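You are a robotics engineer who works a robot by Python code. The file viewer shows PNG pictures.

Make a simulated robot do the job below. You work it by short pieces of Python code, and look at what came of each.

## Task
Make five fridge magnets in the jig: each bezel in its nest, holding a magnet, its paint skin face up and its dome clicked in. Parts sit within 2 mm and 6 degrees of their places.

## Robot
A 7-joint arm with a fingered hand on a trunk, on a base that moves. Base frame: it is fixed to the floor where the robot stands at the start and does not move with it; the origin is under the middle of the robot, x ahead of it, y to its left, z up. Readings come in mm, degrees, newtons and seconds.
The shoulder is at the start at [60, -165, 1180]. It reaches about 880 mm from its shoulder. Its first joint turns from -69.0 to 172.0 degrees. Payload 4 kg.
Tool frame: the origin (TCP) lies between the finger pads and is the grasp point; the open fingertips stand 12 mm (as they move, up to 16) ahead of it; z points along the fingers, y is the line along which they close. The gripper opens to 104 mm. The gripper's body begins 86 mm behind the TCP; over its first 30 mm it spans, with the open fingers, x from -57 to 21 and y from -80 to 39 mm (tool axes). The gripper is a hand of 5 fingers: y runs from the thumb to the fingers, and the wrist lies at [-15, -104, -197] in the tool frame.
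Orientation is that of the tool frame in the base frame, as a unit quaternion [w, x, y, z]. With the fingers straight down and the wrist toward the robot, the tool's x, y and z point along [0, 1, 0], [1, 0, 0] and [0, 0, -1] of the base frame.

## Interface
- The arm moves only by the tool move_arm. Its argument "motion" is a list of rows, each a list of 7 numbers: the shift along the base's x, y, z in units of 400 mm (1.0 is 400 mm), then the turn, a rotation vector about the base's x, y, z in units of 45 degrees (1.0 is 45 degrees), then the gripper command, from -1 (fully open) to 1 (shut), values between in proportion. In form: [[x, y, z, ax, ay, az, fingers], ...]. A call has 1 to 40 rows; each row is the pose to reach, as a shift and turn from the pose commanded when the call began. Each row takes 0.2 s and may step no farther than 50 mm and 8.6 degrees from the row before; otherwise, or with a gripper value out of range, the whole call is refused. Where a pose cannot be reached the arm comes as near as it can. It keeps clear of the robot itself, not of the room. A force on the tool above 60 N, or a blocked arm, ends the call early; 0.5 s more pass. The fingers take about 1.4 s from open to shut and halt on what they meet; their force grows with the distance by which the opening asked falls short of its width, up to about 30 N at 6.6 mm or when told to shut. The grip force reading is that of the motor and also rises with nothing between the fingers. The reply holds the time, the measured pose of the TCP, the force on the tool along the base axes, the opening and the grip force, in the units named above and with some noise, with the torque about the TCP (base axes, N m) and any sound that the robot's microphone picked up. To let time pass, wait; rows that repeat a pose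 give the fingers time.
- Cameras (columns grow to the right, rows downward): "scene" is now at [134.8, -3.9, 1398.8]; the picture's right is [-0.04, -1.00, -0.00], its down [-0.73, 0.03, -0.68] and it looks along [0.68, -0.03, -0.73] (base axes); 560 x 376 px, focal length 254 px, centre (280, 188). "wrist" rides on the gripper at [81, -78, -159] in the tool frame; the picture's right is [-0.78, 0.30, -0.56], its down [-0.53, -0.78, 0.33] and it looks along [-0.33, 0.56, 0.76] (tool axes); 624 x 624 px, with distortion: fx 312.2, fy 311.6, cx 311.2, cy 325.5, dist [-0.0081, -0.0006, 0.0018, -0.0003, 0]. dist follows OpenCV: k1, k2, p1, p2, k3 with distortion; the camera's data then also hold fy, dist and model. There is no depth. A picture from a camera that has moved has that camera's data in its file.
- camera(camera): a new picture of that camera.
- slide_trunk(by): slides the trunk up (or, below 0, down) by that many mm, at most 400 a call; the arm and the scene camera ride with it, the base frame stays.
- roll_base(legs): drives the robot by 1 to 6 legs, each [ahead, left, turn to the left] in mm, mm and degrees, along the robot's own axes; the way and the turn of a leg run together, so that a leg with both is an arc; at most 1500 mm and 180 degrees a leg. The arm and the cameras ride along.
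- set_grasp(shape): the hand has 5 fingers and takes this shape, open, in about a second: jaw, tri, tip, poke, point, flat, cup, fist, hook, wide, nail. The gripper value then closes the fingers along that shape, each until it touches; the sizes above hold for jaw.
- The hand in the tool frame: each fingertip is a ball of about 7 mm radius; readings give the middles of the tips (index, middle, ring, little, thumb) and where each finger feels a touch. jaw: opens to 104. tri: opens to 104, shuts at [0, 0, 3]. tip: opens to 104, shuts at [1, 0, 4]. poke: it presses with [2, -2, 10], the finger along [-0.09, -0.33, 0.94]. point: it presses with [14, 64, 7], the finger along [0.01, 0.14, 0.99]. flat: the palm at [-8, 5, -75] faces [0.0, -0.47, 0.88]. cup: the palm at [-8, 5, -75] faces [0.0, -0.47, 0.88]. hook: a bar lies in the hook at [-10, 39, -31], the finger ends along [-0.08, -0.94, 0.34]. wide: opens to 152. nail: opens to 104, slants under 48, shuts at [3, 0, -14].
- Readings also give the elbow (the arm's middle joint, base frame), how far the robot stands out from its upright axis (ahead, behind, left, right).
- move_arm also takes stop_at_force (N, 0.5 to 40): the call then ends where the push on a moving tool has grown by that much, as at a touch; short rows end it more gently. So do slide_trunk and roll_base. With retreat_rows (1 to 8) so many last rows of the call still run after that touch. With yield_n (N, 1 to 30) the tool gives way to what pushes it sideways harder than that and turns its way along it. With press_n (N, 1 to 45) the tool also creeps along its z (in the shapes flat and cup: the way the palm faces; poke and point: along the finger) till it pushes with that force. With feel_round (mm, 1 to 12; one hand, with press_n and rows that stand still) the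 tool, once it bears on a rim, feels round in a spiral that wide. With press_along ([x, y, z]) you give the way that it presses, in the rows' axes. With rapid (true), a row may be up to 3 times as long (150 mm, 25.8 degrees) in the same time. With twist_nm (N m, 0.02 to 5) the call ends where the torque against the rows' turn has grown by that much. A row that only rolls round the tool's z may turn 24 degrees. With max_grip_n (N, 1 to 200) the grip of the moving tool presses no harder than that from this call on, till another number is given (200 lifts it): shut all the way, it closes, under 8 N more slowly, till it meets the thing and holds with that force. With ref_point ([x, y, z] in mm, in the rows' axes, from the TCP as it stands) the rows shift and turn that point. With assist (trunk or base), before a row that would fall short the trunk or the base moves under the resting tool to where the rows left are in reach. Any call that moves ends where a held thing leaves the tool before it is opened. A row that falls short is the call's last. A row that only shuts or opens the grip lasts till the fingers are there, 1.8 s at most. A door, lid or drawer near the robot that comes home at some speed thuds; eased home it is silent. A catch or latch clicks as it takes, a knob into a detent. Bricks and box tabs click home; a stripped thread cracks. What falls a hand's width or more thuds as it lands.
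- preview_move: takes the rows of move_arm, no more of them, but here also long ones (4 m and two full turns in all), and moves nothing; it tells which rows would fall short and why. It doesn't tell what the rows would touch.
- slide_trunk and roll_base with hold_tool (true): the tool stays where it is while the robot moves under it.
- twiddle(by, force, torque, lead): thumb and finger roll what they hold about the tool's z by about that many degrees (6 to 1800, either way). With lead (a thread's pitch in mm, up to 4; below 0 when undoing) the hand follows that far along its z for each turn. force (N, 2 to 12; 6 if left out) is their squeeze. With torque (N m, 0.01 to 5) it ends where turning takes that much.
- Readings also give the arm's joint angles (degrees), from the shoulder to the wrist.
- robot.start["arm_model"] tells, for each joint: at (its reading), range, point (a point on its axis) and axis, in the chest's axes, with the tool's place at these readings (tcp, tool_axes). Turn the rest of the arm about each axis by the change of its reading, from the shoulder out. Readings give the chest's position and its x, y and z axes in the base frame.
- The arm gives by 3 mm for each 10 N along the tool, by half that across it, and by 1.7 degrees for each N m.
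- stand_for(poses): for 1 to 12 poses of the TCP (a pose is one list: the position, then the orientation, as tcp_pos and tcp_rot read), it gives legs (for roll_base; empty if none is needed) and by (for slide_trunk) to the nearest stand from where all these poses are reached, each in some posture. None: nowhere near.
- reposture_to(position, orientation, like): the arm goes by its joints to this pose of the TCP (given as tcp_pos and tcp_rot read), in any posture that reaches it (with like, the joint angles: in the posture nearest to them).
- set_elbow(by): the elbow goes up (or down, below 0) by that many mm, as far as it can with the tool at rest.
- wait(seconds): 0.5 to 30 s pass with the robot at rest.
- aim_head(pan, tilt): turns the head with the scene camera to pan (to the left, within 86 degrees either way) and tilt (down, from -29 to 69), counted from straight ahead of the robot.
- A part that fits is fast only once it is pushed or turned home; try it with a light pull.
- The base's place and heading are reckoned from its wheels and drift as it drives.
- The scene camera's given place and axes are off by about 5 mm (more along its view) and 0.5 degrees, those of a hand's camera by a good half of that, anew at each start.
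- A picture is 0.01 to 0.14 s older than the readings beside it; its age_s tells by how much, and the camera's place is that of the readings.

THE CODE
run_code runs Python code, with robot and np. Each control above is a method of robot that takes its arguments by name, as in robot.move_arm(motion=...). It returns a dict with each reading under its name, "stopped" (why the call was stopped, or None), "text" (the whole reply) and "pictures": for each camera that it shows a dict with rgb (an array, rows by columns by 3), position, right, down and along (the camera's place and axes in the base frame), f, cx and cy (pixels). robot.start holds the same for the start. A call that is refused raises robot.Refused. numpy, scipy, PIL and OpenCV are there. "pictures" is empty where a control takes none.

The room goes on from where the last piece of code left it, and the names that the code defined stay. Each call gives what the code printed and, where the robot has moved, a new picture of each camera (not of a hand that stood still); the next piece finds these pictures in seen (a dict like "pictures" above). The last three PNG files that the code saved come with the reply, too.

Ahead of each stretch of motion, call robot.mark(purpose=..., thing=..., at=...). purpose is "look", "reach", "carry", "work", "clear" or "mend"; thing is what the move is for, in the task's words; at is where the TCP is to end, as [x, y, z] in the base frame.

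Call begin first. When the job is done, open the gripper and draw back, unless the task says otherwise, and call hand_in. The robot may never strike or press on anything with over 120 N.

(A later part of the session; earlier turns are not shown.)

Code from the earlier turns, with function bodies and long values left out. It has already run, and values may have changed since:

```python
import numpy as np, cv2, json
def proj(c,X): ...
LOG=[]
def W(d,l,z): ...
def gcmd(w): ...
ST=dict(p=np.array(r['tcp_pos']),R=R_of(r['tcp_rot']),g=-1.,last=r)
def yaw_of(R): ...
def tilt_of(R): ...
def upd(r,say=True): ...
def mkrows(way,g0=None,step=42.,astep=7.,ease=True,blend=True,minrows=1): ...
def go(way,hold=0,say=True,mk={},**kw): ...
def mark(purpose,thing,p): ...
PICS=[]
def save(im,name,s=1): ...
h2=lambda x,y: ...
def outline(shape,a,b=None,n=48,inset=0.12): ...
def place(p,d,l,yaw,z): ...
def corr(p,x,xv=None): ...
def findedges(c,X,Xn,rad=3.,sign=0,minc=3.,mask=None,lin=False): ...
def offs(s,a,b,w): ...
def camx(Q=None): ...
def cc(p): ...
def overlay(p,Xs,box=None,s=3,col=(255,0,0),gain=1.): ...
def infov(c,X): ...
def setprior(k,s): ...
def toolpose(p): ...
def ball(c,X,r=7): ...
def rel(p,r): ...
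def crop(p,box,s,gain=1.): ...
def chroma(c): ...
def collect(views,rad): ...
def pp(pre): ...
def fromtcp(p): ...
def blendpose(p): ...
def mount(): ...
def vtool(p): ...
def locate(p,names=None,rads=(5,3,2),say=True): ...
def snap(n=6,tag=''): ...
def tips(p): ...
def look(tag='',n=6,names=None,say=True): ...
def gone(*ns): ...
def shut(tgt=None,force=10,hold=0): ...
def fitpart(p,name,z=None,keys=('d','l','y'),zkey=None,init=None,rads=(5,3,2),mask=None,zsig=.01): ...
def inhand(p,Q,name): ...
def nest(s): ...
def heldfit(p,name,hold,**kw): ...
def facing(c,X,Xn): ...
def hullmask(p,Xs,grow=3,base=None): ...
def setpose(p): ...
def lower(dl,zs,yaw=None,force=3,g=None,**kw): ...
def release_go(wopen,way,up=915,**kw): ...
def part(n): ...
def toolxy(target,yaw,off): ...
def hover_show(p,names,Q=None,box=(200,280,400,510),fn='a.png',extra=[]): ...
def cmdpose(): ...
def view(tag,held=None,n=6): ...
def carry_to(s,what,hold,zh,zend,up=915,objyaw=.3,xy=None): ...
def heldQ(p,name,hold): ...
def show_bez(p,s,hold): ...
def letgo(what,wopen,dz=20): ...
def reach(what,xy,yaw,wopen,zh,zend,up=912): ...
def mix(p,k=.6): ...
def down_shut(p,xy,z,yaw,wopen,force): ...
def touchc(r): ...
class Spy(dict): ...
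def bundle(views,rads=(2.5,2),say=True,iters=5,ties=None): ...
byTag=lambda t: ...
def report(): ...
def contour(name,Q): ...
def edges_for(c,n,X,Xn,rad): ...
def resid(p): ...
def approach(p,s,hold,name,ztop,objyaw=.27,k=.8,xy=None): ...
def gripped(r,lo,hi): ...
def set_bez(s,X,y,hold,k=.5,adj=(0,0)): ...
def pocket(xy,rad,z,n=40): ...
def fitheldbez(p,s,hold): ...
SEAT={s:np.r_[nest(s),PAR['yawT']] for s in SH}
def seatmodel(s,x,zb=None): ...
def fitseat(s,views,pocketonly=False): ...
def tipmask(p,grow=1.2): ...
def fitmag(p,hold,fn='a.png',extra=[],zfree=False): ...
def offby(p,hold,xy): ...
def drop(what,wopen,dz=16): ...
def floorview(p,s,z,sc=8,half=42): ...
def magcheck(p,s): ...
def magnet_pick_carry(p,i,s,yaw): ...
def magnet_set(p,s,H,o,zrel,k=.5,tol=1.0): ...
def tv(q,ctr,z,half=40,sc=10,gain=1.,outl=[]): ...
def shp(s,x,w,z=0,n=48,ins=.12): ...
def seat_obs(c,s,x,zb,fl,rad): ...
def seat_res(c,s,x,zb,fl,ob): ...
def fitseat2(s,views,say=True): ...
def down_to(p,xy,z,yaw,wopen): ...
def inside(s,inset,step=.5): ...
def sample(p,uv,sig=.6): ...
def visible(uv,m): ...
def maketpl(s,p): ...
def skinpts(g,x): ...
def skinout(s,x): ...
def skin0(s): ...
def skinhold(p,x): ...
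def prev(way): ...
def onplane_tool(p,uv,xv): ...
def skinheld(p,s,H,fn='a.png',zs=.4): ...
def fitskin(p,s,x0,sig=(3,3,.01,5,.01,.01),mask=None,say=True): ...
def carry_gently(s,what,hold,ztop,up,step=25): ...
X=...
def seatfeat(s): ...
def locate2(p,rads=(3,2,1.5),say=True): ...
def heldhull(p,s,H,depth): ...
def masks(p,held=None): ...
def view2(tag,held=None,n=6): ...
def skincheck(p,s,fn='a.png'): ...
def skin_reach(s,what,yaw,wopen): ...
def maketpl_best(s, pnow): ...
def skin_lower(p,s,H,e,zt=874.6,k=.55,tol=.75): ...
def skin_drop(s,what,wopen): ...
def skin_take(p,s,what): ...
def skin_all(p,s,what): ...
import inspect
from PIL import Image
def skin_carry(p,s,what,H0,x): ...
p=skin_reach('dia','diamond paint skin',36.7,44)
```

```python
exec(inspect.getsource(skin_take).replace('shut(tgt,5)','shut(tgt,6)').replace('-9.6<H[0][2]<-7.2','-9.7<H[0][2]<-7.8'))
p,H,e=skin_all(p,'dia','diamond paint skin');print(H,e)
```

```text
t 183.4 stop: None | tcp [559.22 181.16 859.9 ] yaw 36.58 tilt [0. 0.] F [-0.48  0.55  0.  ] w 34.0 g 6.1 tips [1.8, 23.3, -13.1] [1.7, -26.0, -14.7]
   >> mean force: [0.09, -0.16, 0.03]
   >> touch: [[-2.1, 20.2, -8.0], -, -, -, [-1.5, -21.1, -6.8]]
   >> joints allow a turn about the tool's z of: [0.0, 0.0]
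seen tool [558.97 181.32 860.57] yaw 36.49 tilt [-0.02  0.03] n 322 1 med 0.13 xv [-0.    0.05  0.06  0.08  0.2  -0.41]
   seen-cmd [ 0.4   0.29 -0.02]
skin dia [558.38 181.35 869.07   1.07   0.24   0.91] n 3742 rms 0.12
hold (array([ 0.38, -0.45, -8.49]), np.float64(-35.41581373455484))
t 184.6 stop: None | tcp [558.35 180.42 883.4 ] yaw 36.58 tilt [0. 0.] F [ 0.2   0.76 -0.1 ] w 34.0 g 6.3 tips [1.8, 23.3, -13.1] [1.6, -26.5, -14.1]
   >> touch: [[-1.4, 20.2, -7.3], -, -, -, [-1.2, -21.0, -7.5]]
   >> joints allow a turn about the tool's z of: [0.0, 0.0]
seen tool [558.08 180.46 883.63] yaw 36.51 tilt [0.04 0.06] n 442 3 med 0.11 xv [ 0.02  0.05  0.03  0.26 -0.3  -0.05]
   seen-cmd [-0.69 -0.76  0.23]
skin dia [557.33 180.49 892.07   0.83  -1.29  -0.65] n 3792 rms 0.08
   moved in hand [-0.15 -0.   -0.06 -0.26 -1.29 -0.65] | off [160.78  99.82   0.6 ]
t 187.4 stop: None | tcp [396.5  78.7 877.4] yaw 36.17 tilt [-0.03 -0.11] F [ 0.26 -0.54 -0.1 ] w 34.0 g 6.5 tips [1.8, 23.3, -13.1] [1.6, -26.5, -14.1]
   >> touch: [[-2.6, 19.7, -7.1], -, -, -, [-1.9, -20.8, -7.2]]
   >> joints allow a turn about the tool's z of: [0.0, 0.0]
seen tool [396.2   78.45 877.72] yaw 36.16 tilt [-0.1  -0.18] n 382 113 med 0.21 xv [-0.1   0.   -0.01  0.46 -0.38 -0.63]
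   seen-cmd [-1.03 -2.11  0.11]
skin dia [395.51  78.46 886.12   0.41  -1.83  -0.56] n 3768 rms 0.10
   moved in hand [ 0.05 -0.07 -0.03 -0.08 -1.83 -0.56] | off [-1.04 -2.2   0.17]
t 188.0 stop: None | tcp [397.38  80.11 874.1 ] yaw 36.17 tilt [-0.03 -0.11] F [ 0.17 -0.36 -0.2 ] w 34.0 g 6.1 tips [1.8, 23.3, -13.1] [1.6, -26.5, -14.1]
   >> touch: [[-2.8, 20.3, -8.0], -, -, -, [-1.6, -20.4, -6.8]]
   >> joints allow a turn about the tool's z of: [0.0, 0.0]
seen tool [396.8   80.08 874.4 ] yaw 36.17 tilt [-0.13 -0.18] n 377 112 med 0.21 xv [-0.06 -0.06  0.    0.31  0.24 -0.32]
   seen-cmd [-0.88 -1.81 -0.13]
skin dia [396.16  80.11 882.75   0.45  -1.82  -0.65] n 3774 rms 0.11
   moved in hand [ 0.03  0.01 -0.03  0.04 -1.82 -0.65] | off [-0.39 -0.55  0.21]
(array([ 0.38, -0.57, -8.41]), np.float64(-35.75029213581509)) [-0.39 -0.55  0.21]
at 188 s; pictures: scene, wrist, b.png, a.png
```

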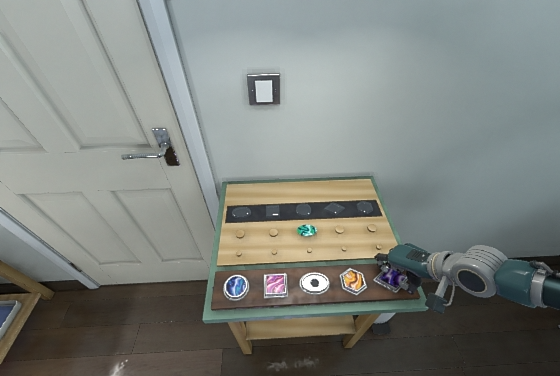

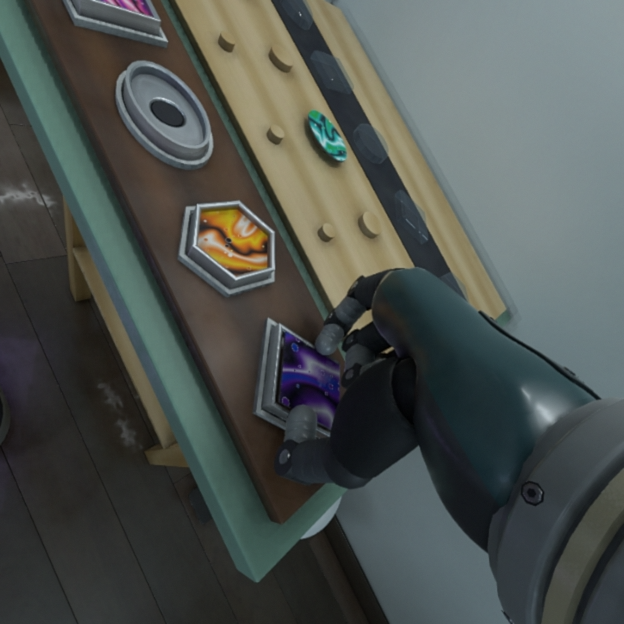

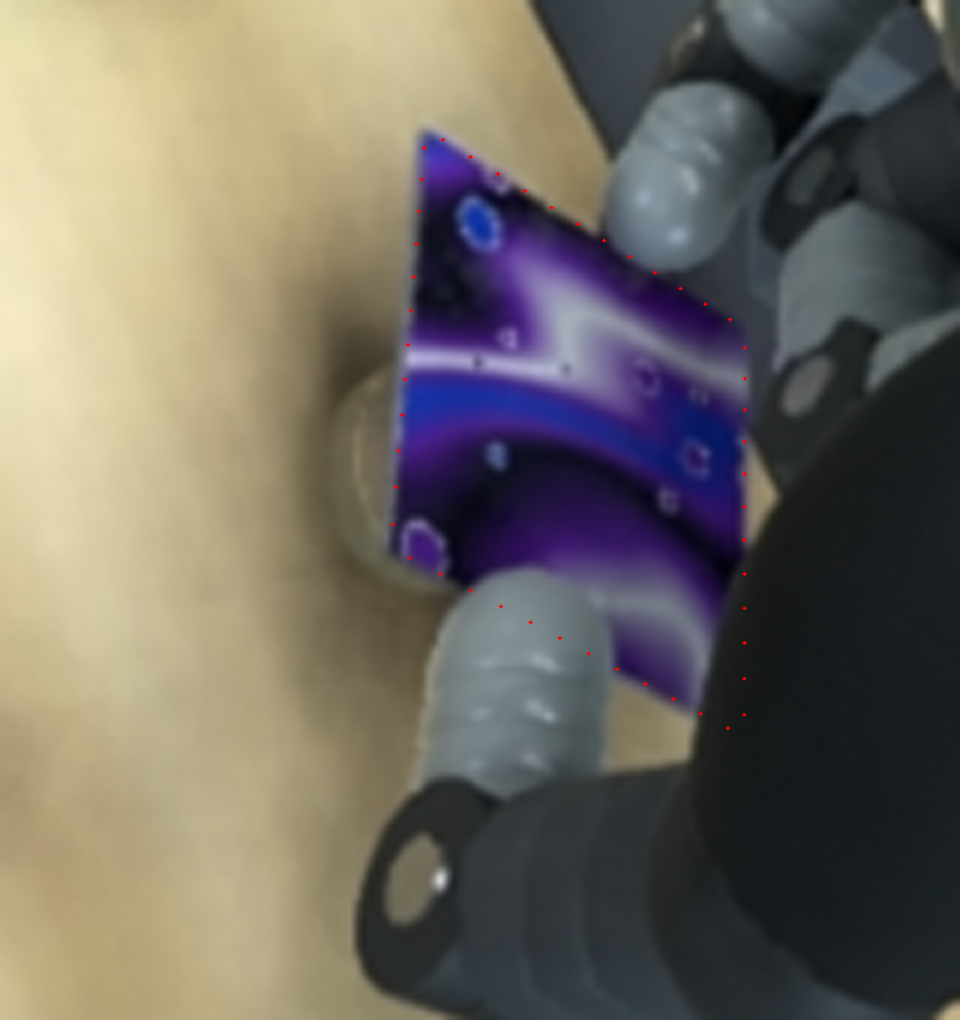

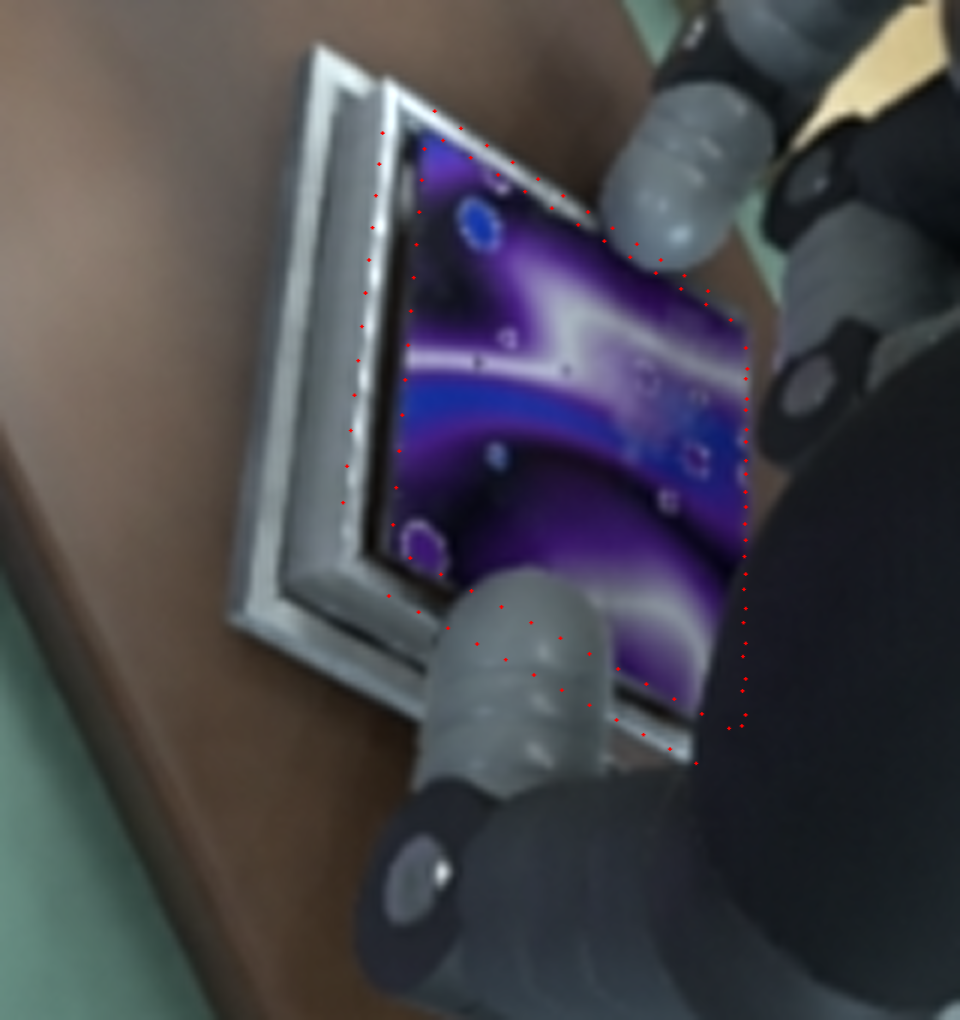

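```python
p,x=skin_drop('dia','diamond paint skin',44)
x=skincheck(p,'hex','b.png')
```

```text
t 189.7 stop: None | tcp [396.63  80.3  894.8 ] yaw 36.17 tilt [-0.03 -0.11] F [ 1.07 -0.38 -0.1 ] w 43.5 g 0.1 tips [0.7, 28.8, -14.2] [1.4, -30.0, -14.4]
   >> joints allow a turn about the tool's z of: [0.0, 0.0]
seen tool [397.    80.24 894.79] yaw 36.12 tilt [-0.03 -0.17] n 389 123 med 0.20 xv [-0.06  0.01  0.01  0.35 -0.14 -0.39]
   seen-cmd [-0.56 -1.07  0.48]
skin dia [397.97  80.89 872.17   0.52   1.02  -0.07] n 5211 rms 0.13
   in bezel: off [1.42 0.23] below rim 7.03 yaw 0.28 tilt [ 1.02 -0.07]
skin hex [396.74 180.59 874.21   0.61  -0.2    0.49] n 6311 rms 0.13
   in bezel: off [0.57 0.45] below rim 4.98 yaw -0.37 tilt [-0.2   0.49]
at 190 s; pictures: scene, wrist, c.png, b.png
```

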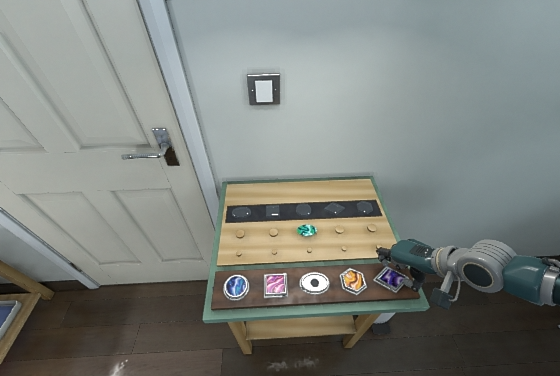

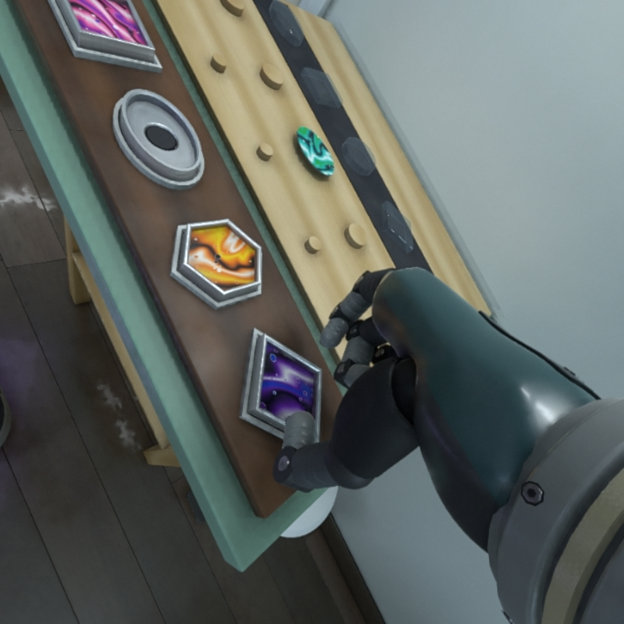

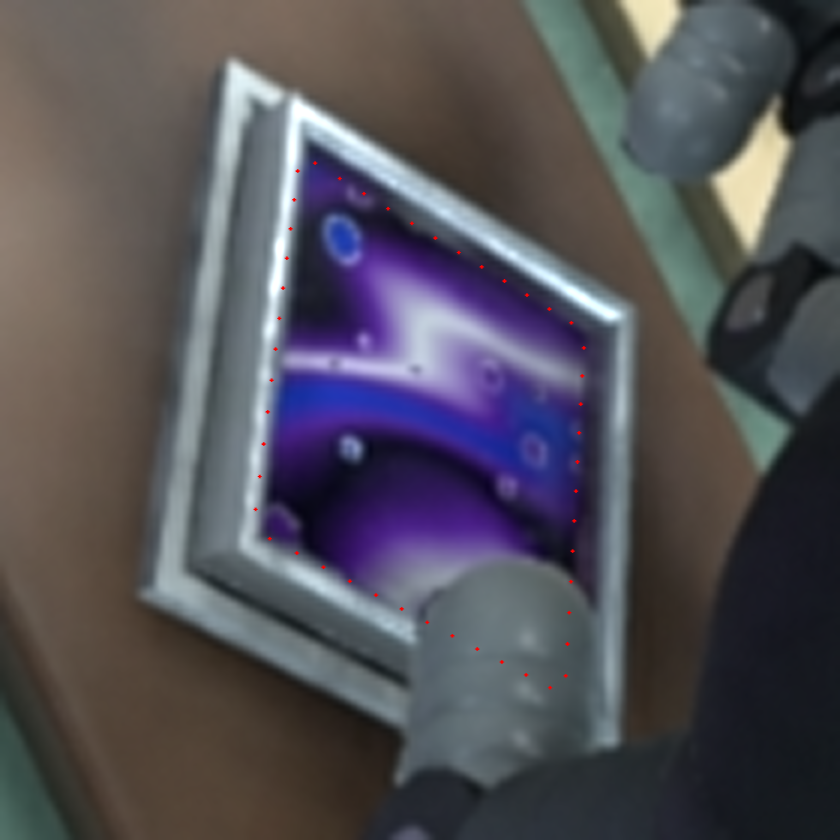

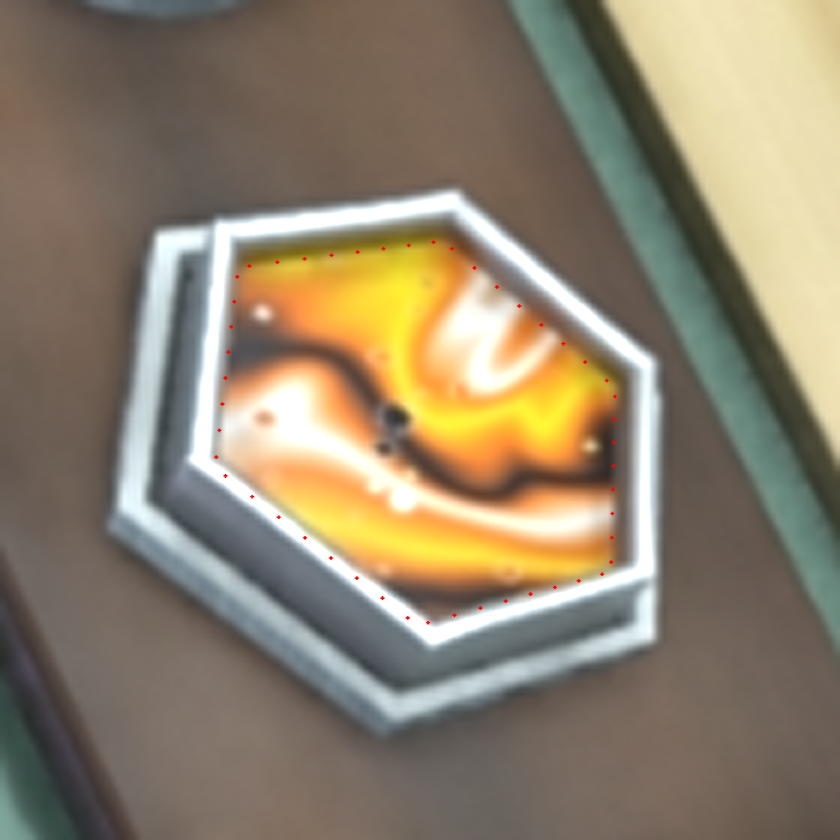

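```python
p=skin_reach('oval','oval paint skin',0.3,44)
```

```text
t 192.4 stop: None | tcp [559.16 281.68 873.5 ] yaw 0.30 tilt [-0.16 -0.04] F [ 0.18  0.09 -0.2 ] w 43.5 g 0.1 tips [0.7, 28.8, -14.2] [1.4, -30.0, -14.4]
   >> joints allow a turn about the tool's z of: [130.0, -40.0]
seen tool [558.95 280.18 873.25] yaw 0.31 tilt [-0.16 -0.02] n 254 0 med 0.11 xv [ 0.05  0.03 -0.01  0.35  0.46  0.42]
   seen-cmd [ 0.58 -0.03 -0.75]
template from above mag4 1.2217107451661717
template oval 6741 of 6741
skin oval [557.87 281.11 869.07   0.24  -0.     0.  ] n 5535 rms 0.17
[558.45 280.32] [558.15 281.22 869.07   0.28   0.     0.  ]
t 193.5 stop: None | tcp [558.26 279.82 861.5 ] yaw 0.30 tilt [-0.19  0.12] F [-0.45  0.01  0.1 ] w 43.5 g 0.0 tips [0.7, 28.8, -14.2] [1.4, -30.0, -14.4]
   >> joints allow a turn about the tool's z of: [130.0, -40.0]
seen tool [558.33 280.21 861.43] yaw 0.28 tilt [-0.16 -0.03] n 232 0 med 0.10 xv [ 0.01  0.08 -0.03 -0.16  0.07 -0.08]
   seen-cmd [ 0.23 -0.1   0.53]
skin oval [557.97 281.09 869.07   0.38  -0.     0.  ] n 4650 rms 0.17
skin in tool [ 0.88 -0.38 -7.64]
at 194 s; pictures: scene, wrist, a.png
```

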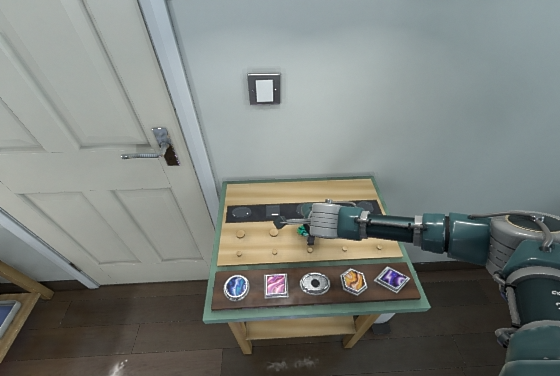

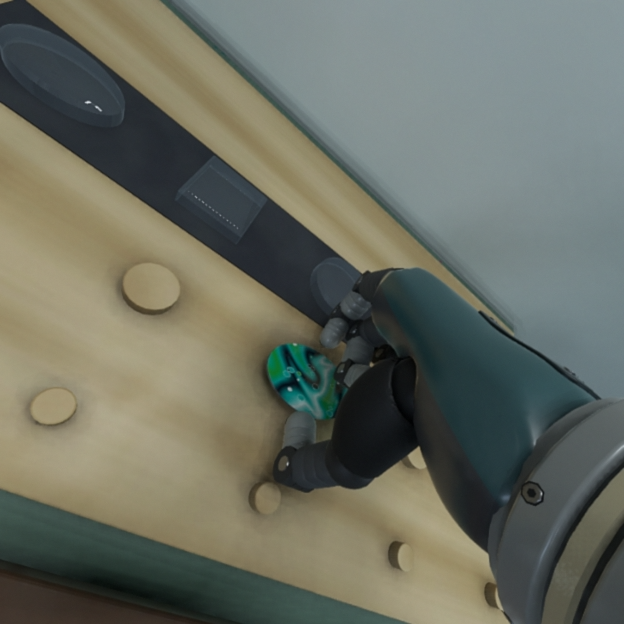

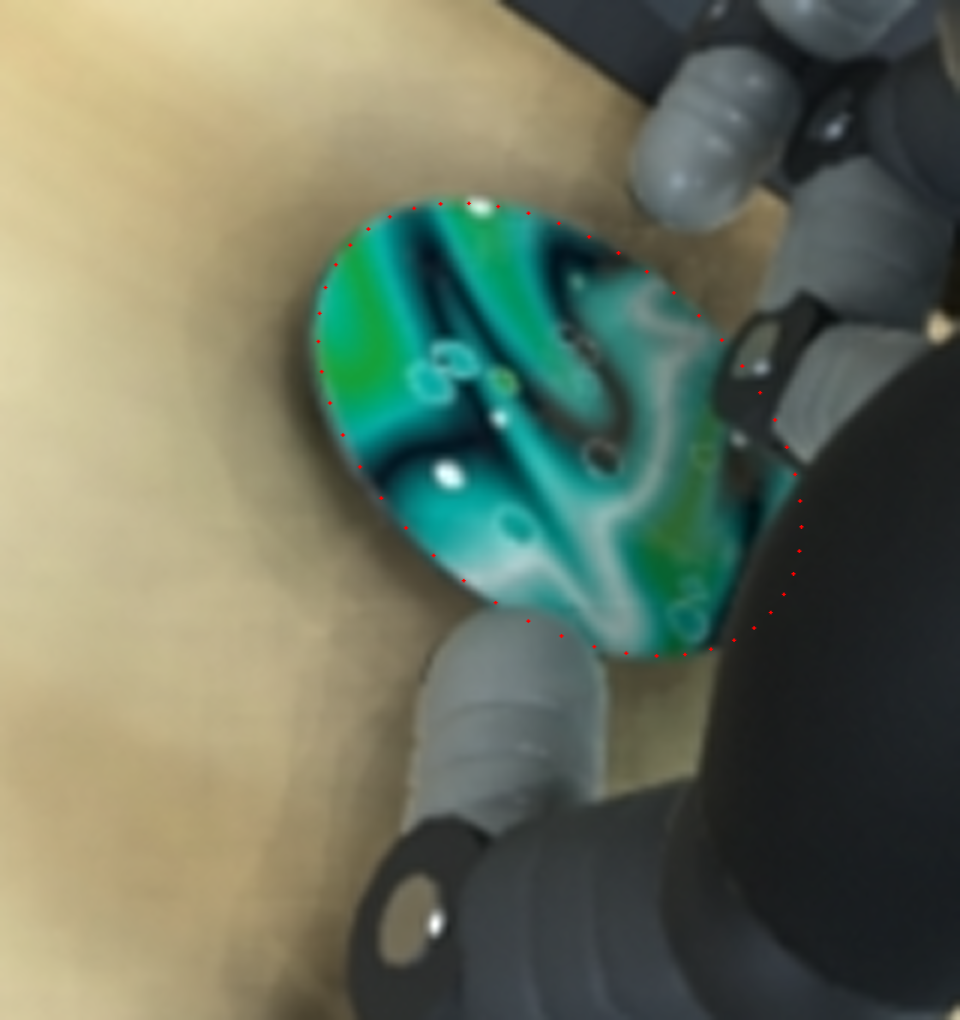

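```python
p,H,e=skin_all(p,'oval','oval paint skin');print(H,e)
```

```text
t 195.0 stop: None | tcp [557.24 280.11 860.9 ] yaw 0.30 tilt [-0.16 -0.04] F [-0.73 -0.57  1.  ] w 34.5 g 6.2 tips [2.4, 23.3, -14.4] [1.5, -25.9, -15.0]
   >> touch: [[-1.7, 20.2, -7.6], -, -, -, [-2.4, -20.5, -6.5]]
   >> joints allow a turn about the tool's z of: [130.0, -40.0]
seen tool [557.78 279.88 860.46] yaw 0.27 tilt [-0.16 -0.06] n 222 0 med 0.12 xv [0.02 0.05 0.05 0.52 0.46 0.35]
   seen-cmd [-0.47 -0.69  0.26]
skin oval [557.46 280.74 869.11   1.63  -0.43   0.15] n 4202 rms 0.18
hold (array([ 0.86, -0.34, -8.66]), np.float64(1.3611838342062699))
t 196.3 stop: None | tcp [557.41 279.75 883.7 ] yaw 0.30 tilt [-0.19  0.12] F [0.01 0.45 0.  ] w 34.0 g 6.0 tips [2.4, 23.3, -14.4] [1.5, -25.9, -15.0]
   >> touch: [[-2.0, 20.4, -8.7], -, -, -, [-1.7, -20.0, -7.0]]
   >> joints allow a turn about the tool's z of: [130.0, -40.0]
seen tool [557.89 280.25 883.39] yaw 0.34 tilt [-0.14  0.01] n 264 0 med 0.11 xv [ 0.05  0.03 -0.05 -0.68 -0.04 -0.28]
   seen-cmd [-0.37 -0.34  0.2 ]
skin oval [557.36 281.26 892.02   1.76  -1.07  -0.38] n 4223 rms 0.13
   moved in hand [-0.2   0.15 -0.03  0.06 -1.07 -0.38] | off [161.77   1.27  -0.05]
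t 198.6 stop: None | tcp [395.51 278.98 878.2 ] yaw 0.30 tilt [0.16 0.04] F [-0.32 -0.26 -0.7 ] w 34.0 g 6.2 tips [2.4, 23.3, -14.4] [1.5, -25.9, -15.0]
   >> touch: [[-2.2, 20.2, -8.6], -, -, -, [-1.7, -20.0, -7.2]]
   >> joints allow a turn about the tool's z of: [80.0, -70.0]
seen tool [395.07 279.05 878.34] yaw 0.25 tilt [0.02 0.01] n 413 35 med 0.17 xv [-0.05  0.01  0.    0.45 -0.18  0.49]
   seen-cmd [-1.02  0.16  0.93]
skin oval [394.42 280.09 886.97   1.61  -1.43  -0.2 ] n 4225 rms 0.13
   moved in hand [-0.07  0.03  0.01 -0.06 -1.43 -0.2 ] | off [-1.18  0.1  -0.2 ]
t 199.3 stop: None | tcp [395.08 277.79 875.3 ] yaw 0.30 tilt [0.16 0.04] F [ 0.94 -0.11 -0.1 ] w 34.0 g 6.0 tips [2.4, 23.3, -14.4] [1.5, -25.9, -15.0]
   >> touch: [[-2.0, 20.3, -7.6], -, -, -, [-1.7, -20.1, -6.6]]
   >> joints allow a turn about the tool's z of: [80.0, -70.0]
seen tool [395.35 278.12 874.73] yaw 0.27 tilt [-0.01  0.02] n 403 32 med 0.14 xv [-0.1   0.01  0.01  0.1  -0.19  0.22]
   seen-cmd [-1.4  -0.76  1.01]
skin oval [394.7  279.14 883.36   1.58  -1.55  -0.08] n 4220 rms 0.14
   moved in hand [-0.01 -0.02  0.01 -0.05 -1.55 -0.08] | off [-0.9  -0.84 -0.23]
t 200.1 stop: None | tcp [396.04 278.79 873.3 ] yaw 0.30 tilt [0. 0.] F [-0.31 -0.04  0.  ] w 34.0 g 5.8 tips [2.1, 23.8, -12.4] [3.0, -26.4, -15.1]
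   >> touch: [[-1.8, 20.4, -6.4], -, -, -, [-2.0, -20.6, -7.0]]
   >> joints allow a turn about the tool's z of: [80.0, -70.0]
seen tool [396.44 278.92 873.73] yaw 0.23 tilt [0.01 0.01] n 403 35 med 0.17 xv [-0.02  0.05 -0.01  0.01 -0.   -0.3 ]
   seen-cmd [-0.74 -0.33 -0.44]
skin oval [396.21 280.5  882.33  -0.26  -1.69   0.6 ] n 4240 rms 0.14
   moved in hand [ 0.41  0.54 -0.02 -1.84 -1.69  0.6 ] | off [ 0.61  0.51 -2.07]
(array([ 1.04, -0.61, -8.64]), np.float64(1.3592465518262202)) [ 0.61  0.51 -2.07]
at 200 s; pictures: scene, wrist, b.png, a.png
```

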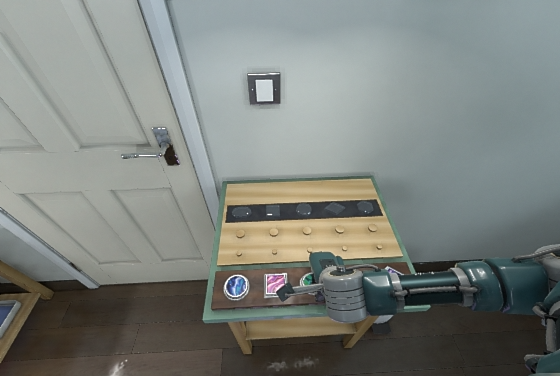

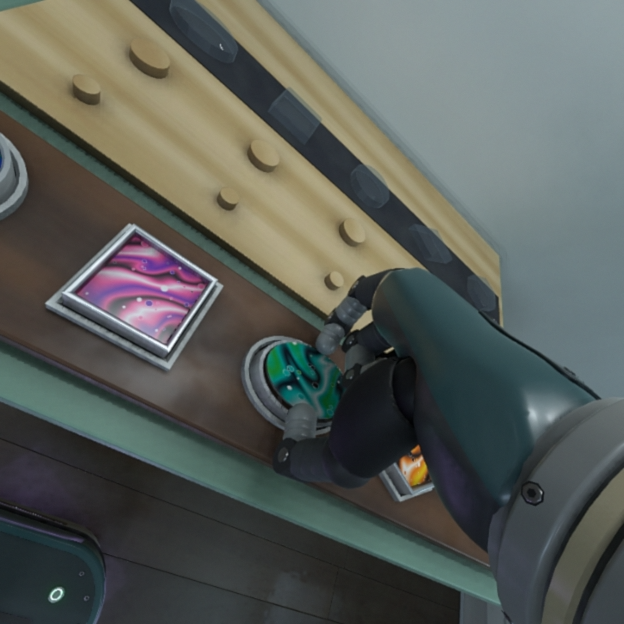

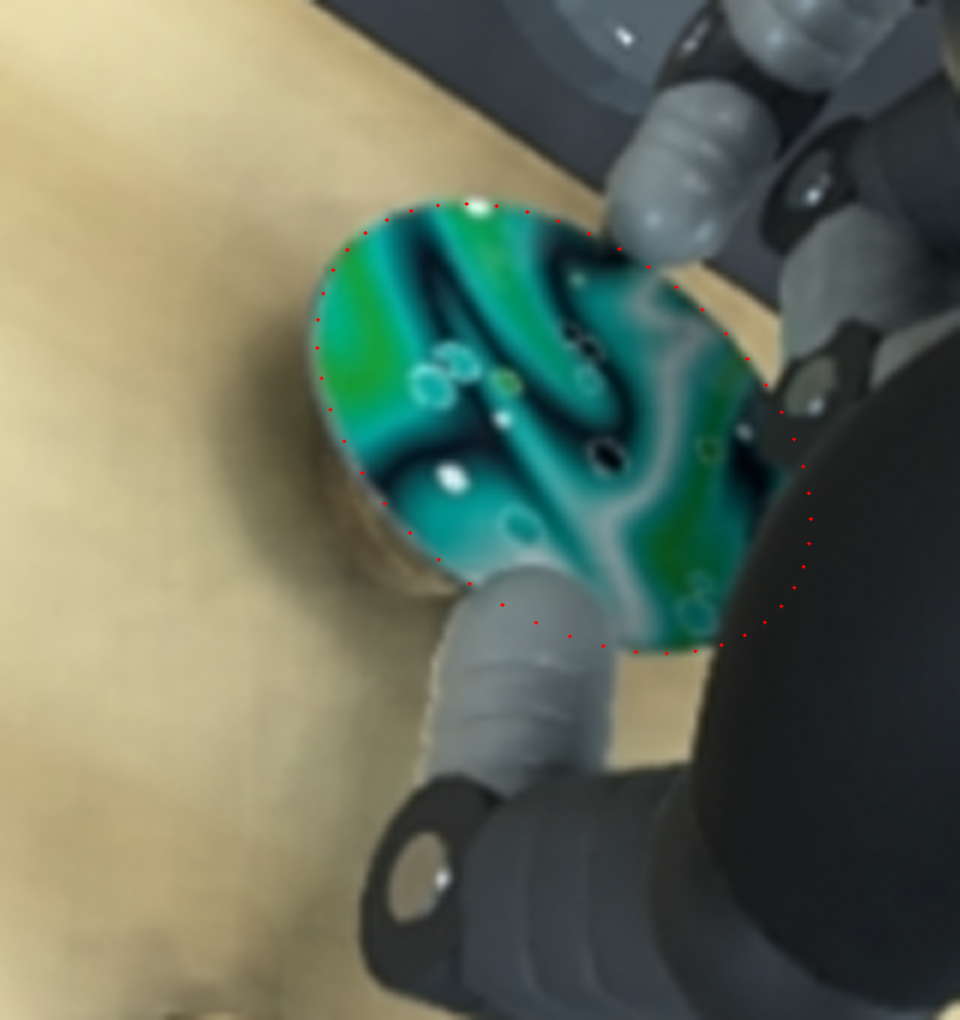

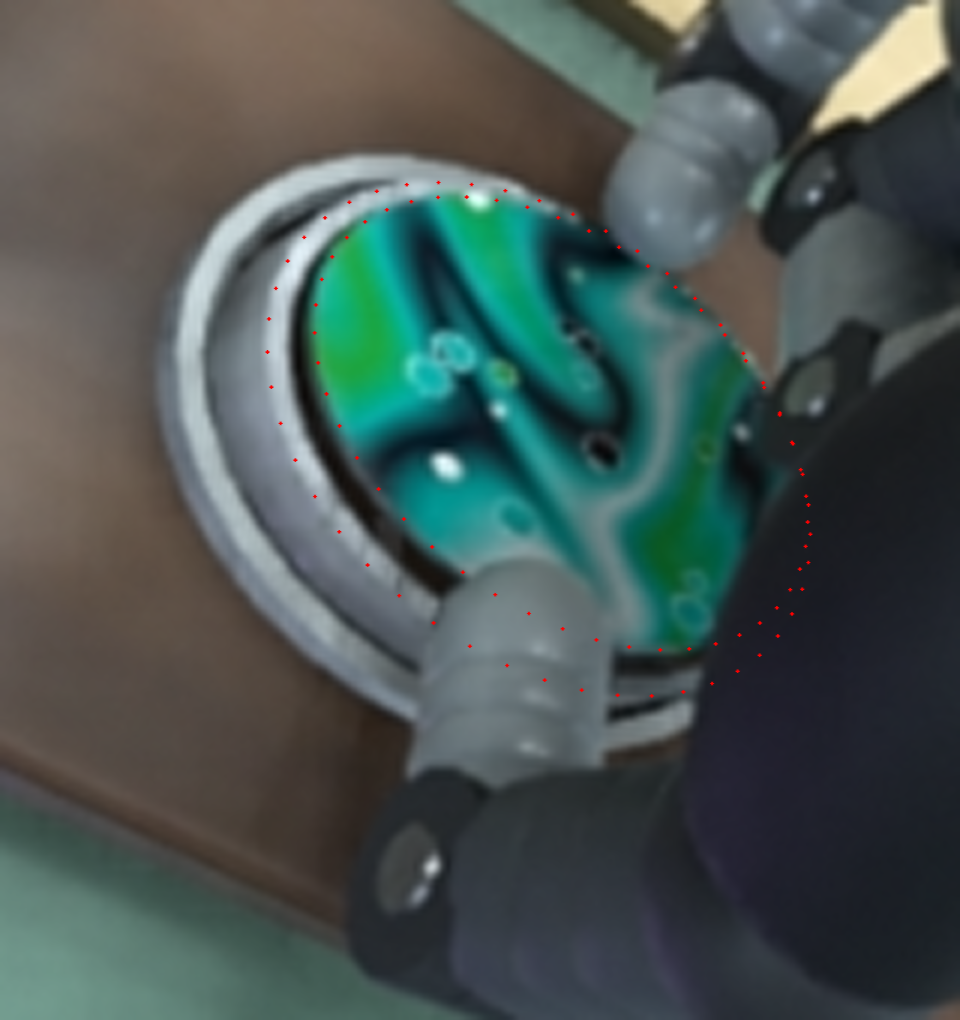

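```python
p,x=skin_drop('oval','oval paint skin',44)
print(fitseat2('oval',[p]),SEAT['oval'])
```

```text
t 201.8 stop: None | tcp [398.29 279.19 893.8 ] yaw 0.30 tilt [0.16 0.04] F [ 1.19 -0.65  0.5 ] w 44.1 g 0.1 tips [0.4, 28.7, -13.7] [2.4, -29.6, -15.0]
   >> joints allow a turn about the tool's z of: [80.0, -70.0]
seen tool [397.37 279.43 894.58] yaw 0.27 tilt [0.06 0.03] n 444 37 med 0.09 xv [-0.01 -0.03 -0.06 -0.06  0.26 -0.87]
   seen-cmd [ 0.5  -0.02  0.51]
skin oval [395.67 279.75 874.3    0.57  -0.61   0.64] n 5614 rms 0.17
   in bezel: off [ 0.07 -0.24] below rim 4.89 yaw -1.24 tilt [-0.61  0.64]
oval ['after oval skin'] off [ 0.72 -1.15] yaw 4.80 22 0.39
[396.88 279.29   4.8 ] [395.6  279.99   1.81]
at 202 s; pictures: scene, wrist, c.png
```

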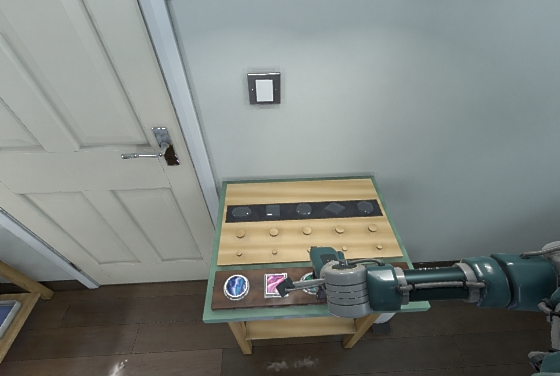

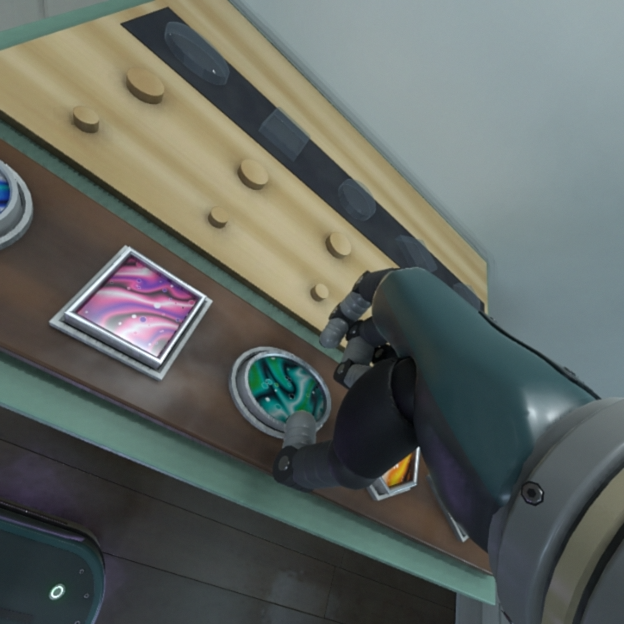

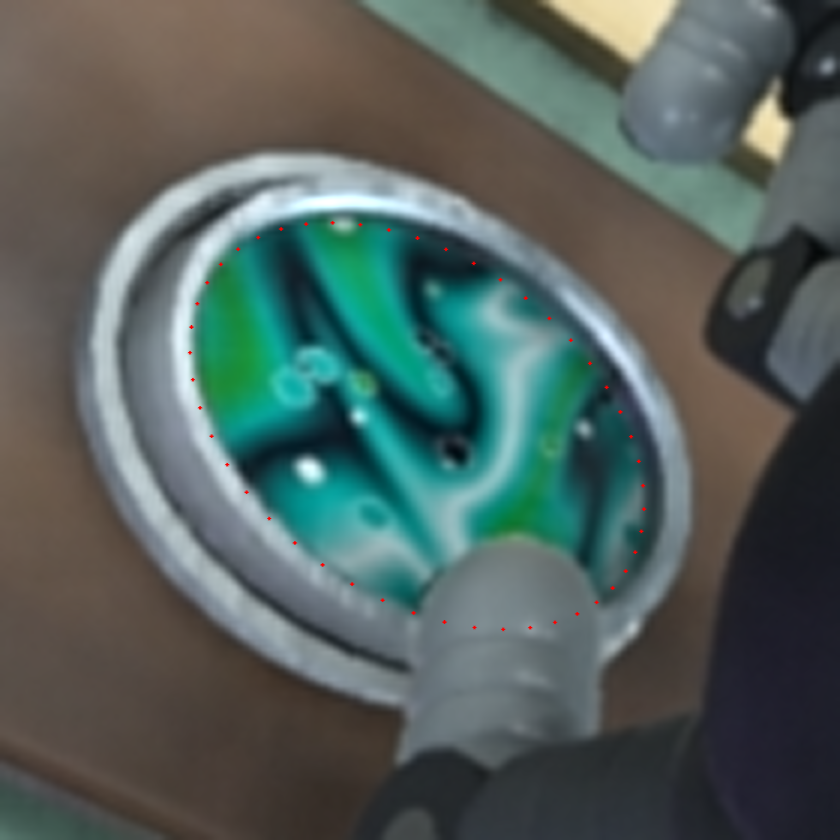

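```python
print([(i,q['tag']) for i,q in enumerate(PICS)][-40:])
def domecrop(q,s,half=60,sc=6):
    u=proj(cc(q),W(*part('dome_'+s),865)[None])[0].astype(int)
    im=np.clip(q['rgb'],0,255).astype(np.uint8)
    im=np.pad(im,((100,100),(100,100),(0,0)))[u[1]+100-half:u[1]+100+half,u[0]+100-half:u[0]+100+half].astype(float)
    im=np.clip((im-25)*3,0,255).astype(np.uint8)
    return cv2.resize(im,None,fx=sc,fy=sc,interpolation=cv2.INTER_CUBIC)
q1=byTag('at oval skin') if not isinstance(byTag,dict) else byTag['at oval skin']
q2=byTag('at dia skin') if not isinstance(byTag,dict) else byTag['at dia skin']
im=np.vstack([np.hstack([domecrop(q1,'oval',70,5),domecrop(q1,'square',70,5)]),np.hstack([domecrop(q2,'square',70,5),domecrop(q2,'round',70,5)])])
Image.fromarray(im).save('a.png')
```

```text
[(64, 'skin lifted'), (65, 'square skin over bezel'), (66, 'square skin low'), (67, 'after square skin'), (68, 'above round skin'), (69, 'at round skin'), (70, 'gripped round skin'), (71, 'round skin lifted'), (72, 'round skin over bezel'), (73, 'round skin low'), (74, 'round skin low2'), (75, 'after round skin'), (76, 'above hex skin'), (77, 'at hex skin'), (78, 'gripped hex skin'), (79, 'hex skin lifted'), (80, 'hex skin dropped'), (81, 'hex fallen again'), (82, 'above fallen hex'), (83, 'at fallen hex'), (84, 'gripped fallen hex'), (85, 'hex lifted again'), (86, 'hex skin over bezel'), (87, 'hex skin low'), (88, 'after hex skin'), (89, 'above dia skin'), (90, 'at dia skin'), (91, 'gripped dia skin'), (92, 'dia skin lifted'), (93, 'dia skin over bezel'), (94, 'dia skin low'), (95, 'after dia skin'), (96, 'above oval skin'), (97, 'at oval skin'), (98, 'gripped oval skin'), (99, 'oval skin lifted'), (100, 'oval skin over bezel'), (101, 'oval skin low'), (102, 'oval skin low2'), (103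, 'after oval skin')]
at 202 s; pictures: a.png
```

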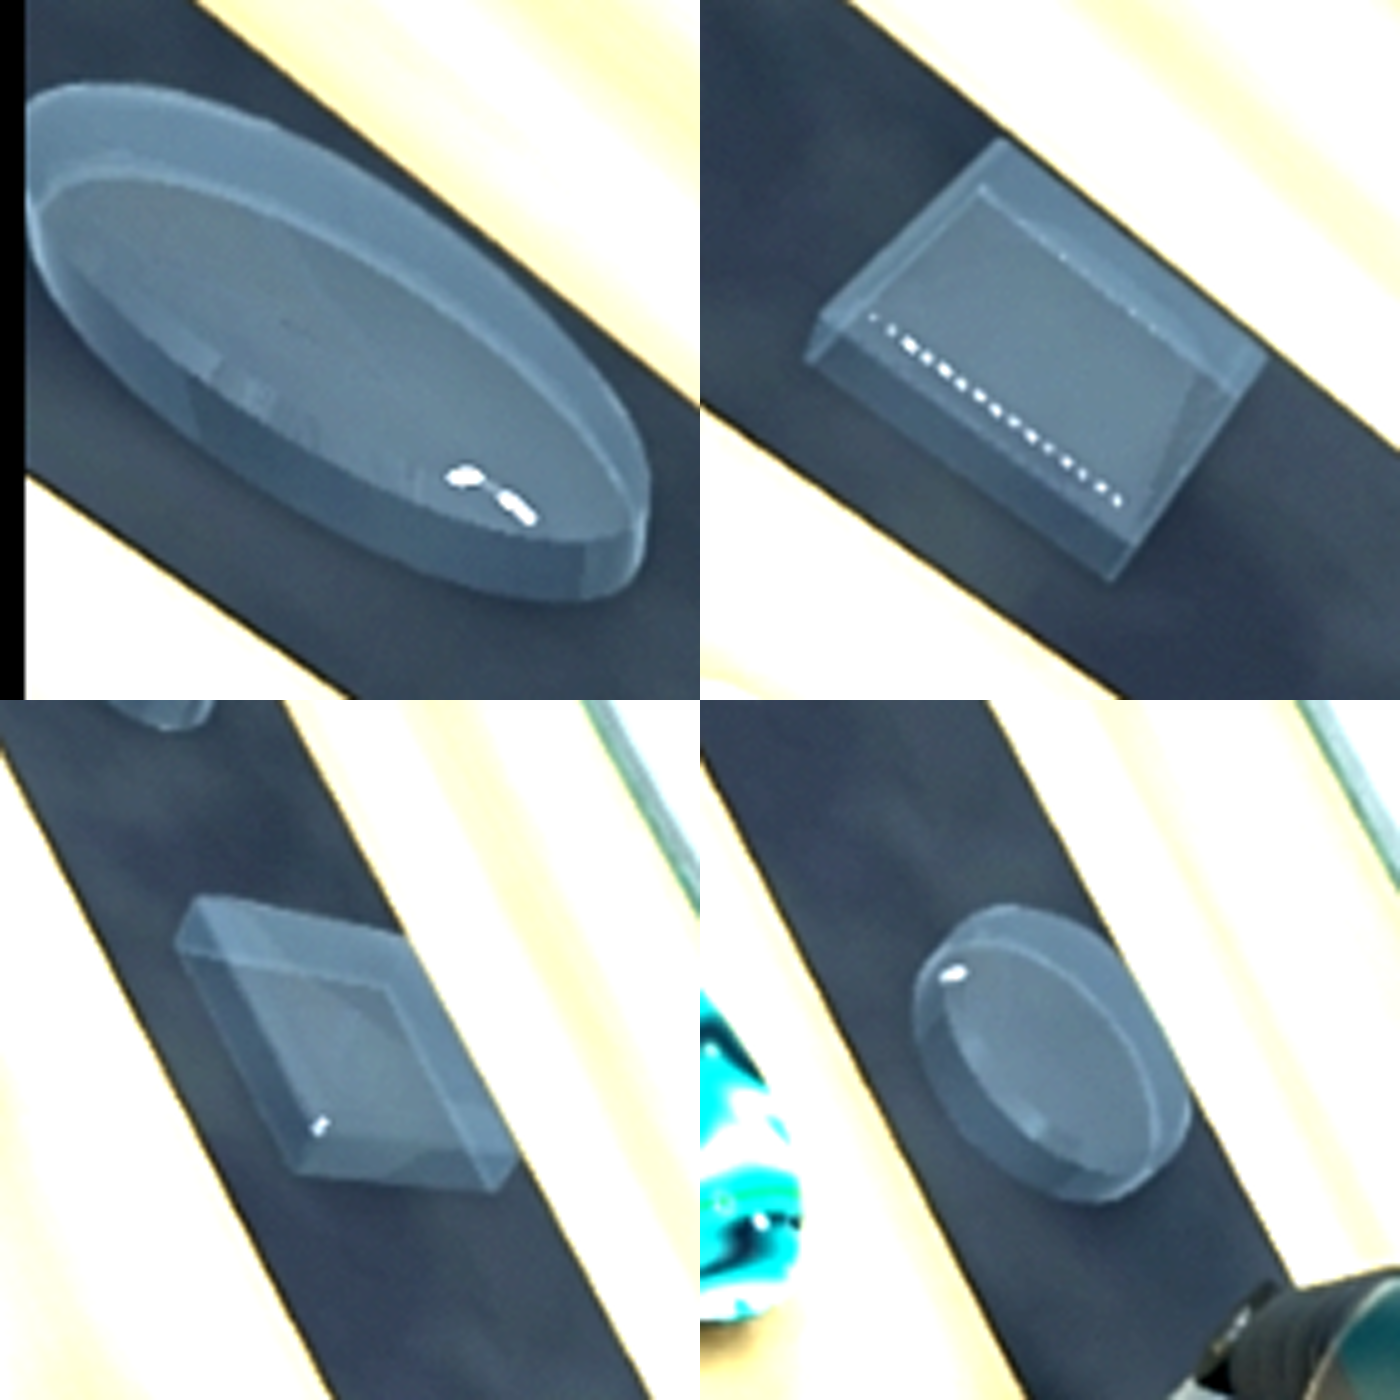

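```python
def domeprof(q,s,side):
    # brightness along z on the near face, averaged along the edge
    x=np.r_[part('dome_'+s),.28];c=cc(q);out=[]
    zs=np.arange(856,876,.5)
    for z in zs:
        X,Xn=shp(s,x,0,z,96,.2);n=(Xn-X)
        v=np.array(c['position'] if 'position' in c else q['position'])-X;v[:,2]=0;v/=np.linalg.norm(v,axis=1)[:,None]
        k=(n*v).sum(1)*side>.8
        out.append(sample(q,proj(c,X[k]),.3).mean())
    return zs,np.array(out)
print(cc(q1).keys())
import matplotlib
matplotlib.use('Agg');import matplotlib.pyplot as plt
fig,ax=plt.subplots(2,1,figsize=(10,10))
for q,s in((q1,'square'),(q1,'oval'),(q2,'round'),(q2,'square')):
    for i,side in enumerate((1,-1)):
        try:
            zs,o=domeprof(q,s,side);ax[i].plot(zs-860.25,o,'.-',label=s+' '+q['tag'])
        except Exception as e: print(e)
for a in ax: a.grid();a.legend();a.set_ylim(40,100)
plt.savefig('a.png')
```

```text
dict_keys(['position', 'right', 'down', 'along', 'f', 'cx', 'cy', 'fy', 'dist', 'model', 'age_s', 'rgb', 'sdpos', 'sdrgb', 'tag', 'r', 'raw', 'vs', 'xv', 'names', 'mask2', 'mask', 'used', 'cmd', 'blur2.0', 'blur0.7'])
Traceback (most recent call last):
  File "code102", line 12, in <module>
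    import matplotlib
ModuleNotFoundError: No module named 'matplotlib'
at 202 s; pictures: none, as the robot has not moved
```

```python
np.set_printoptions(linewidth=250)
for side in(1,-1):
  for q,s in((q1,'square'),(q1,'oval'),(q2,'round'),(q2,'square')):
    zs,o=domeprof(q,s,side);print(side,s,' '.join('%.1f:%d'%(z-860.25,v) for z,v in zip(zs,o) if -1.5<z-860.25<13))
X=[shp('square',np.r_[part('dome_square'),.28],0,860.25+h,48,0)[0] for h in(0,9.)]
save(overlay(q1,X,box=(165,145,275,255),s=9,gain=2.4),'a.png')
```

```text
1 square -1.2:49 -0.8:50 -0.2:51 0.2:53 0.8:54 1.2:55 1.8:55 2.2:55 2.8:55 3.2:55 3.8:55 4.2:55 4.8:55 5.2:55 5.8:55 6.2:55 6.8:55 7.2:56 7.8:59 8.2:62 8.8:65 9.2:66 9.8:66 10.2:65 10.8:64 11.2:64 11.8:63 12.2:67 12.8:76
1 oval -1.2:46 -0.8:46 -0.2:47 0.2:49 0.8:52 1.2:54 1.8:54 2.2:54 2.8:54 3.2:54 3.8:54 4.2:54 4.8:54 5.2:54 5.8:54 6.2:54 6.8:54 7.2:54 7.8:54 8.2:57 8.8:62 9.2:67 9.8:68 10.2:68 10.8:70 11.2:73 11.8:75 12.2:77 12.8:76
1 round -1.2:51 -0.8:51 -0.2:52 0.2:53 0.8:55 1.2:56 1.8:56 2.2:56 2.8:56 3.2:56 3.8:56 4.2:56 4.8:56 5.2:56 5.8:56 6.2:56 6.8:56 7.2:56 7.8:57 8.2:60 8.8:64 9.2:68 9.8:71 10.2:72 10.8:72 11.2:71 11.8:71 12.2:71 12.8:71
code102:9: RuntimeWarning: Mean of empty slice.
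  out.append(sample(q,proj(c,X[k]),.3).mean())
numpy/_core/_methods.py:144: RuntimeWarning: invalid value encountered in divide
  ret = ret.dtype.type(ret / rcount)
Traceback (most recent call last):
  File "code103", line 4, in <module>
    zs,o=domeprof(q,s,side);print(side,s,' '.join('%.1f:%d'%(z-860.25,v) for z,v in zip(zs,o) if -1.5<z-860.25<13))
                                         ~~~~~~~~^^^^^^^^^^^^^^^^^^^^^^^^^^^^^^^^^^^^^^^^^^^^^^^^^^^^^^^^^^^^^^^^^
  File "code103", line 4, in <genexpr>
    zs,o=domeprof(q,s,side);print(side,s,' '.join('%.1f:%d'%(z-860.25,v) for z,v in zip(zs,o) if -1.5<z-860.25<13))
                                                  ~~~~~~~~~^~~~~~~~~~~~~
ValueError: cannot convert float NaN to integer
at 202 s; pictures: none, as the robot has not moved
```

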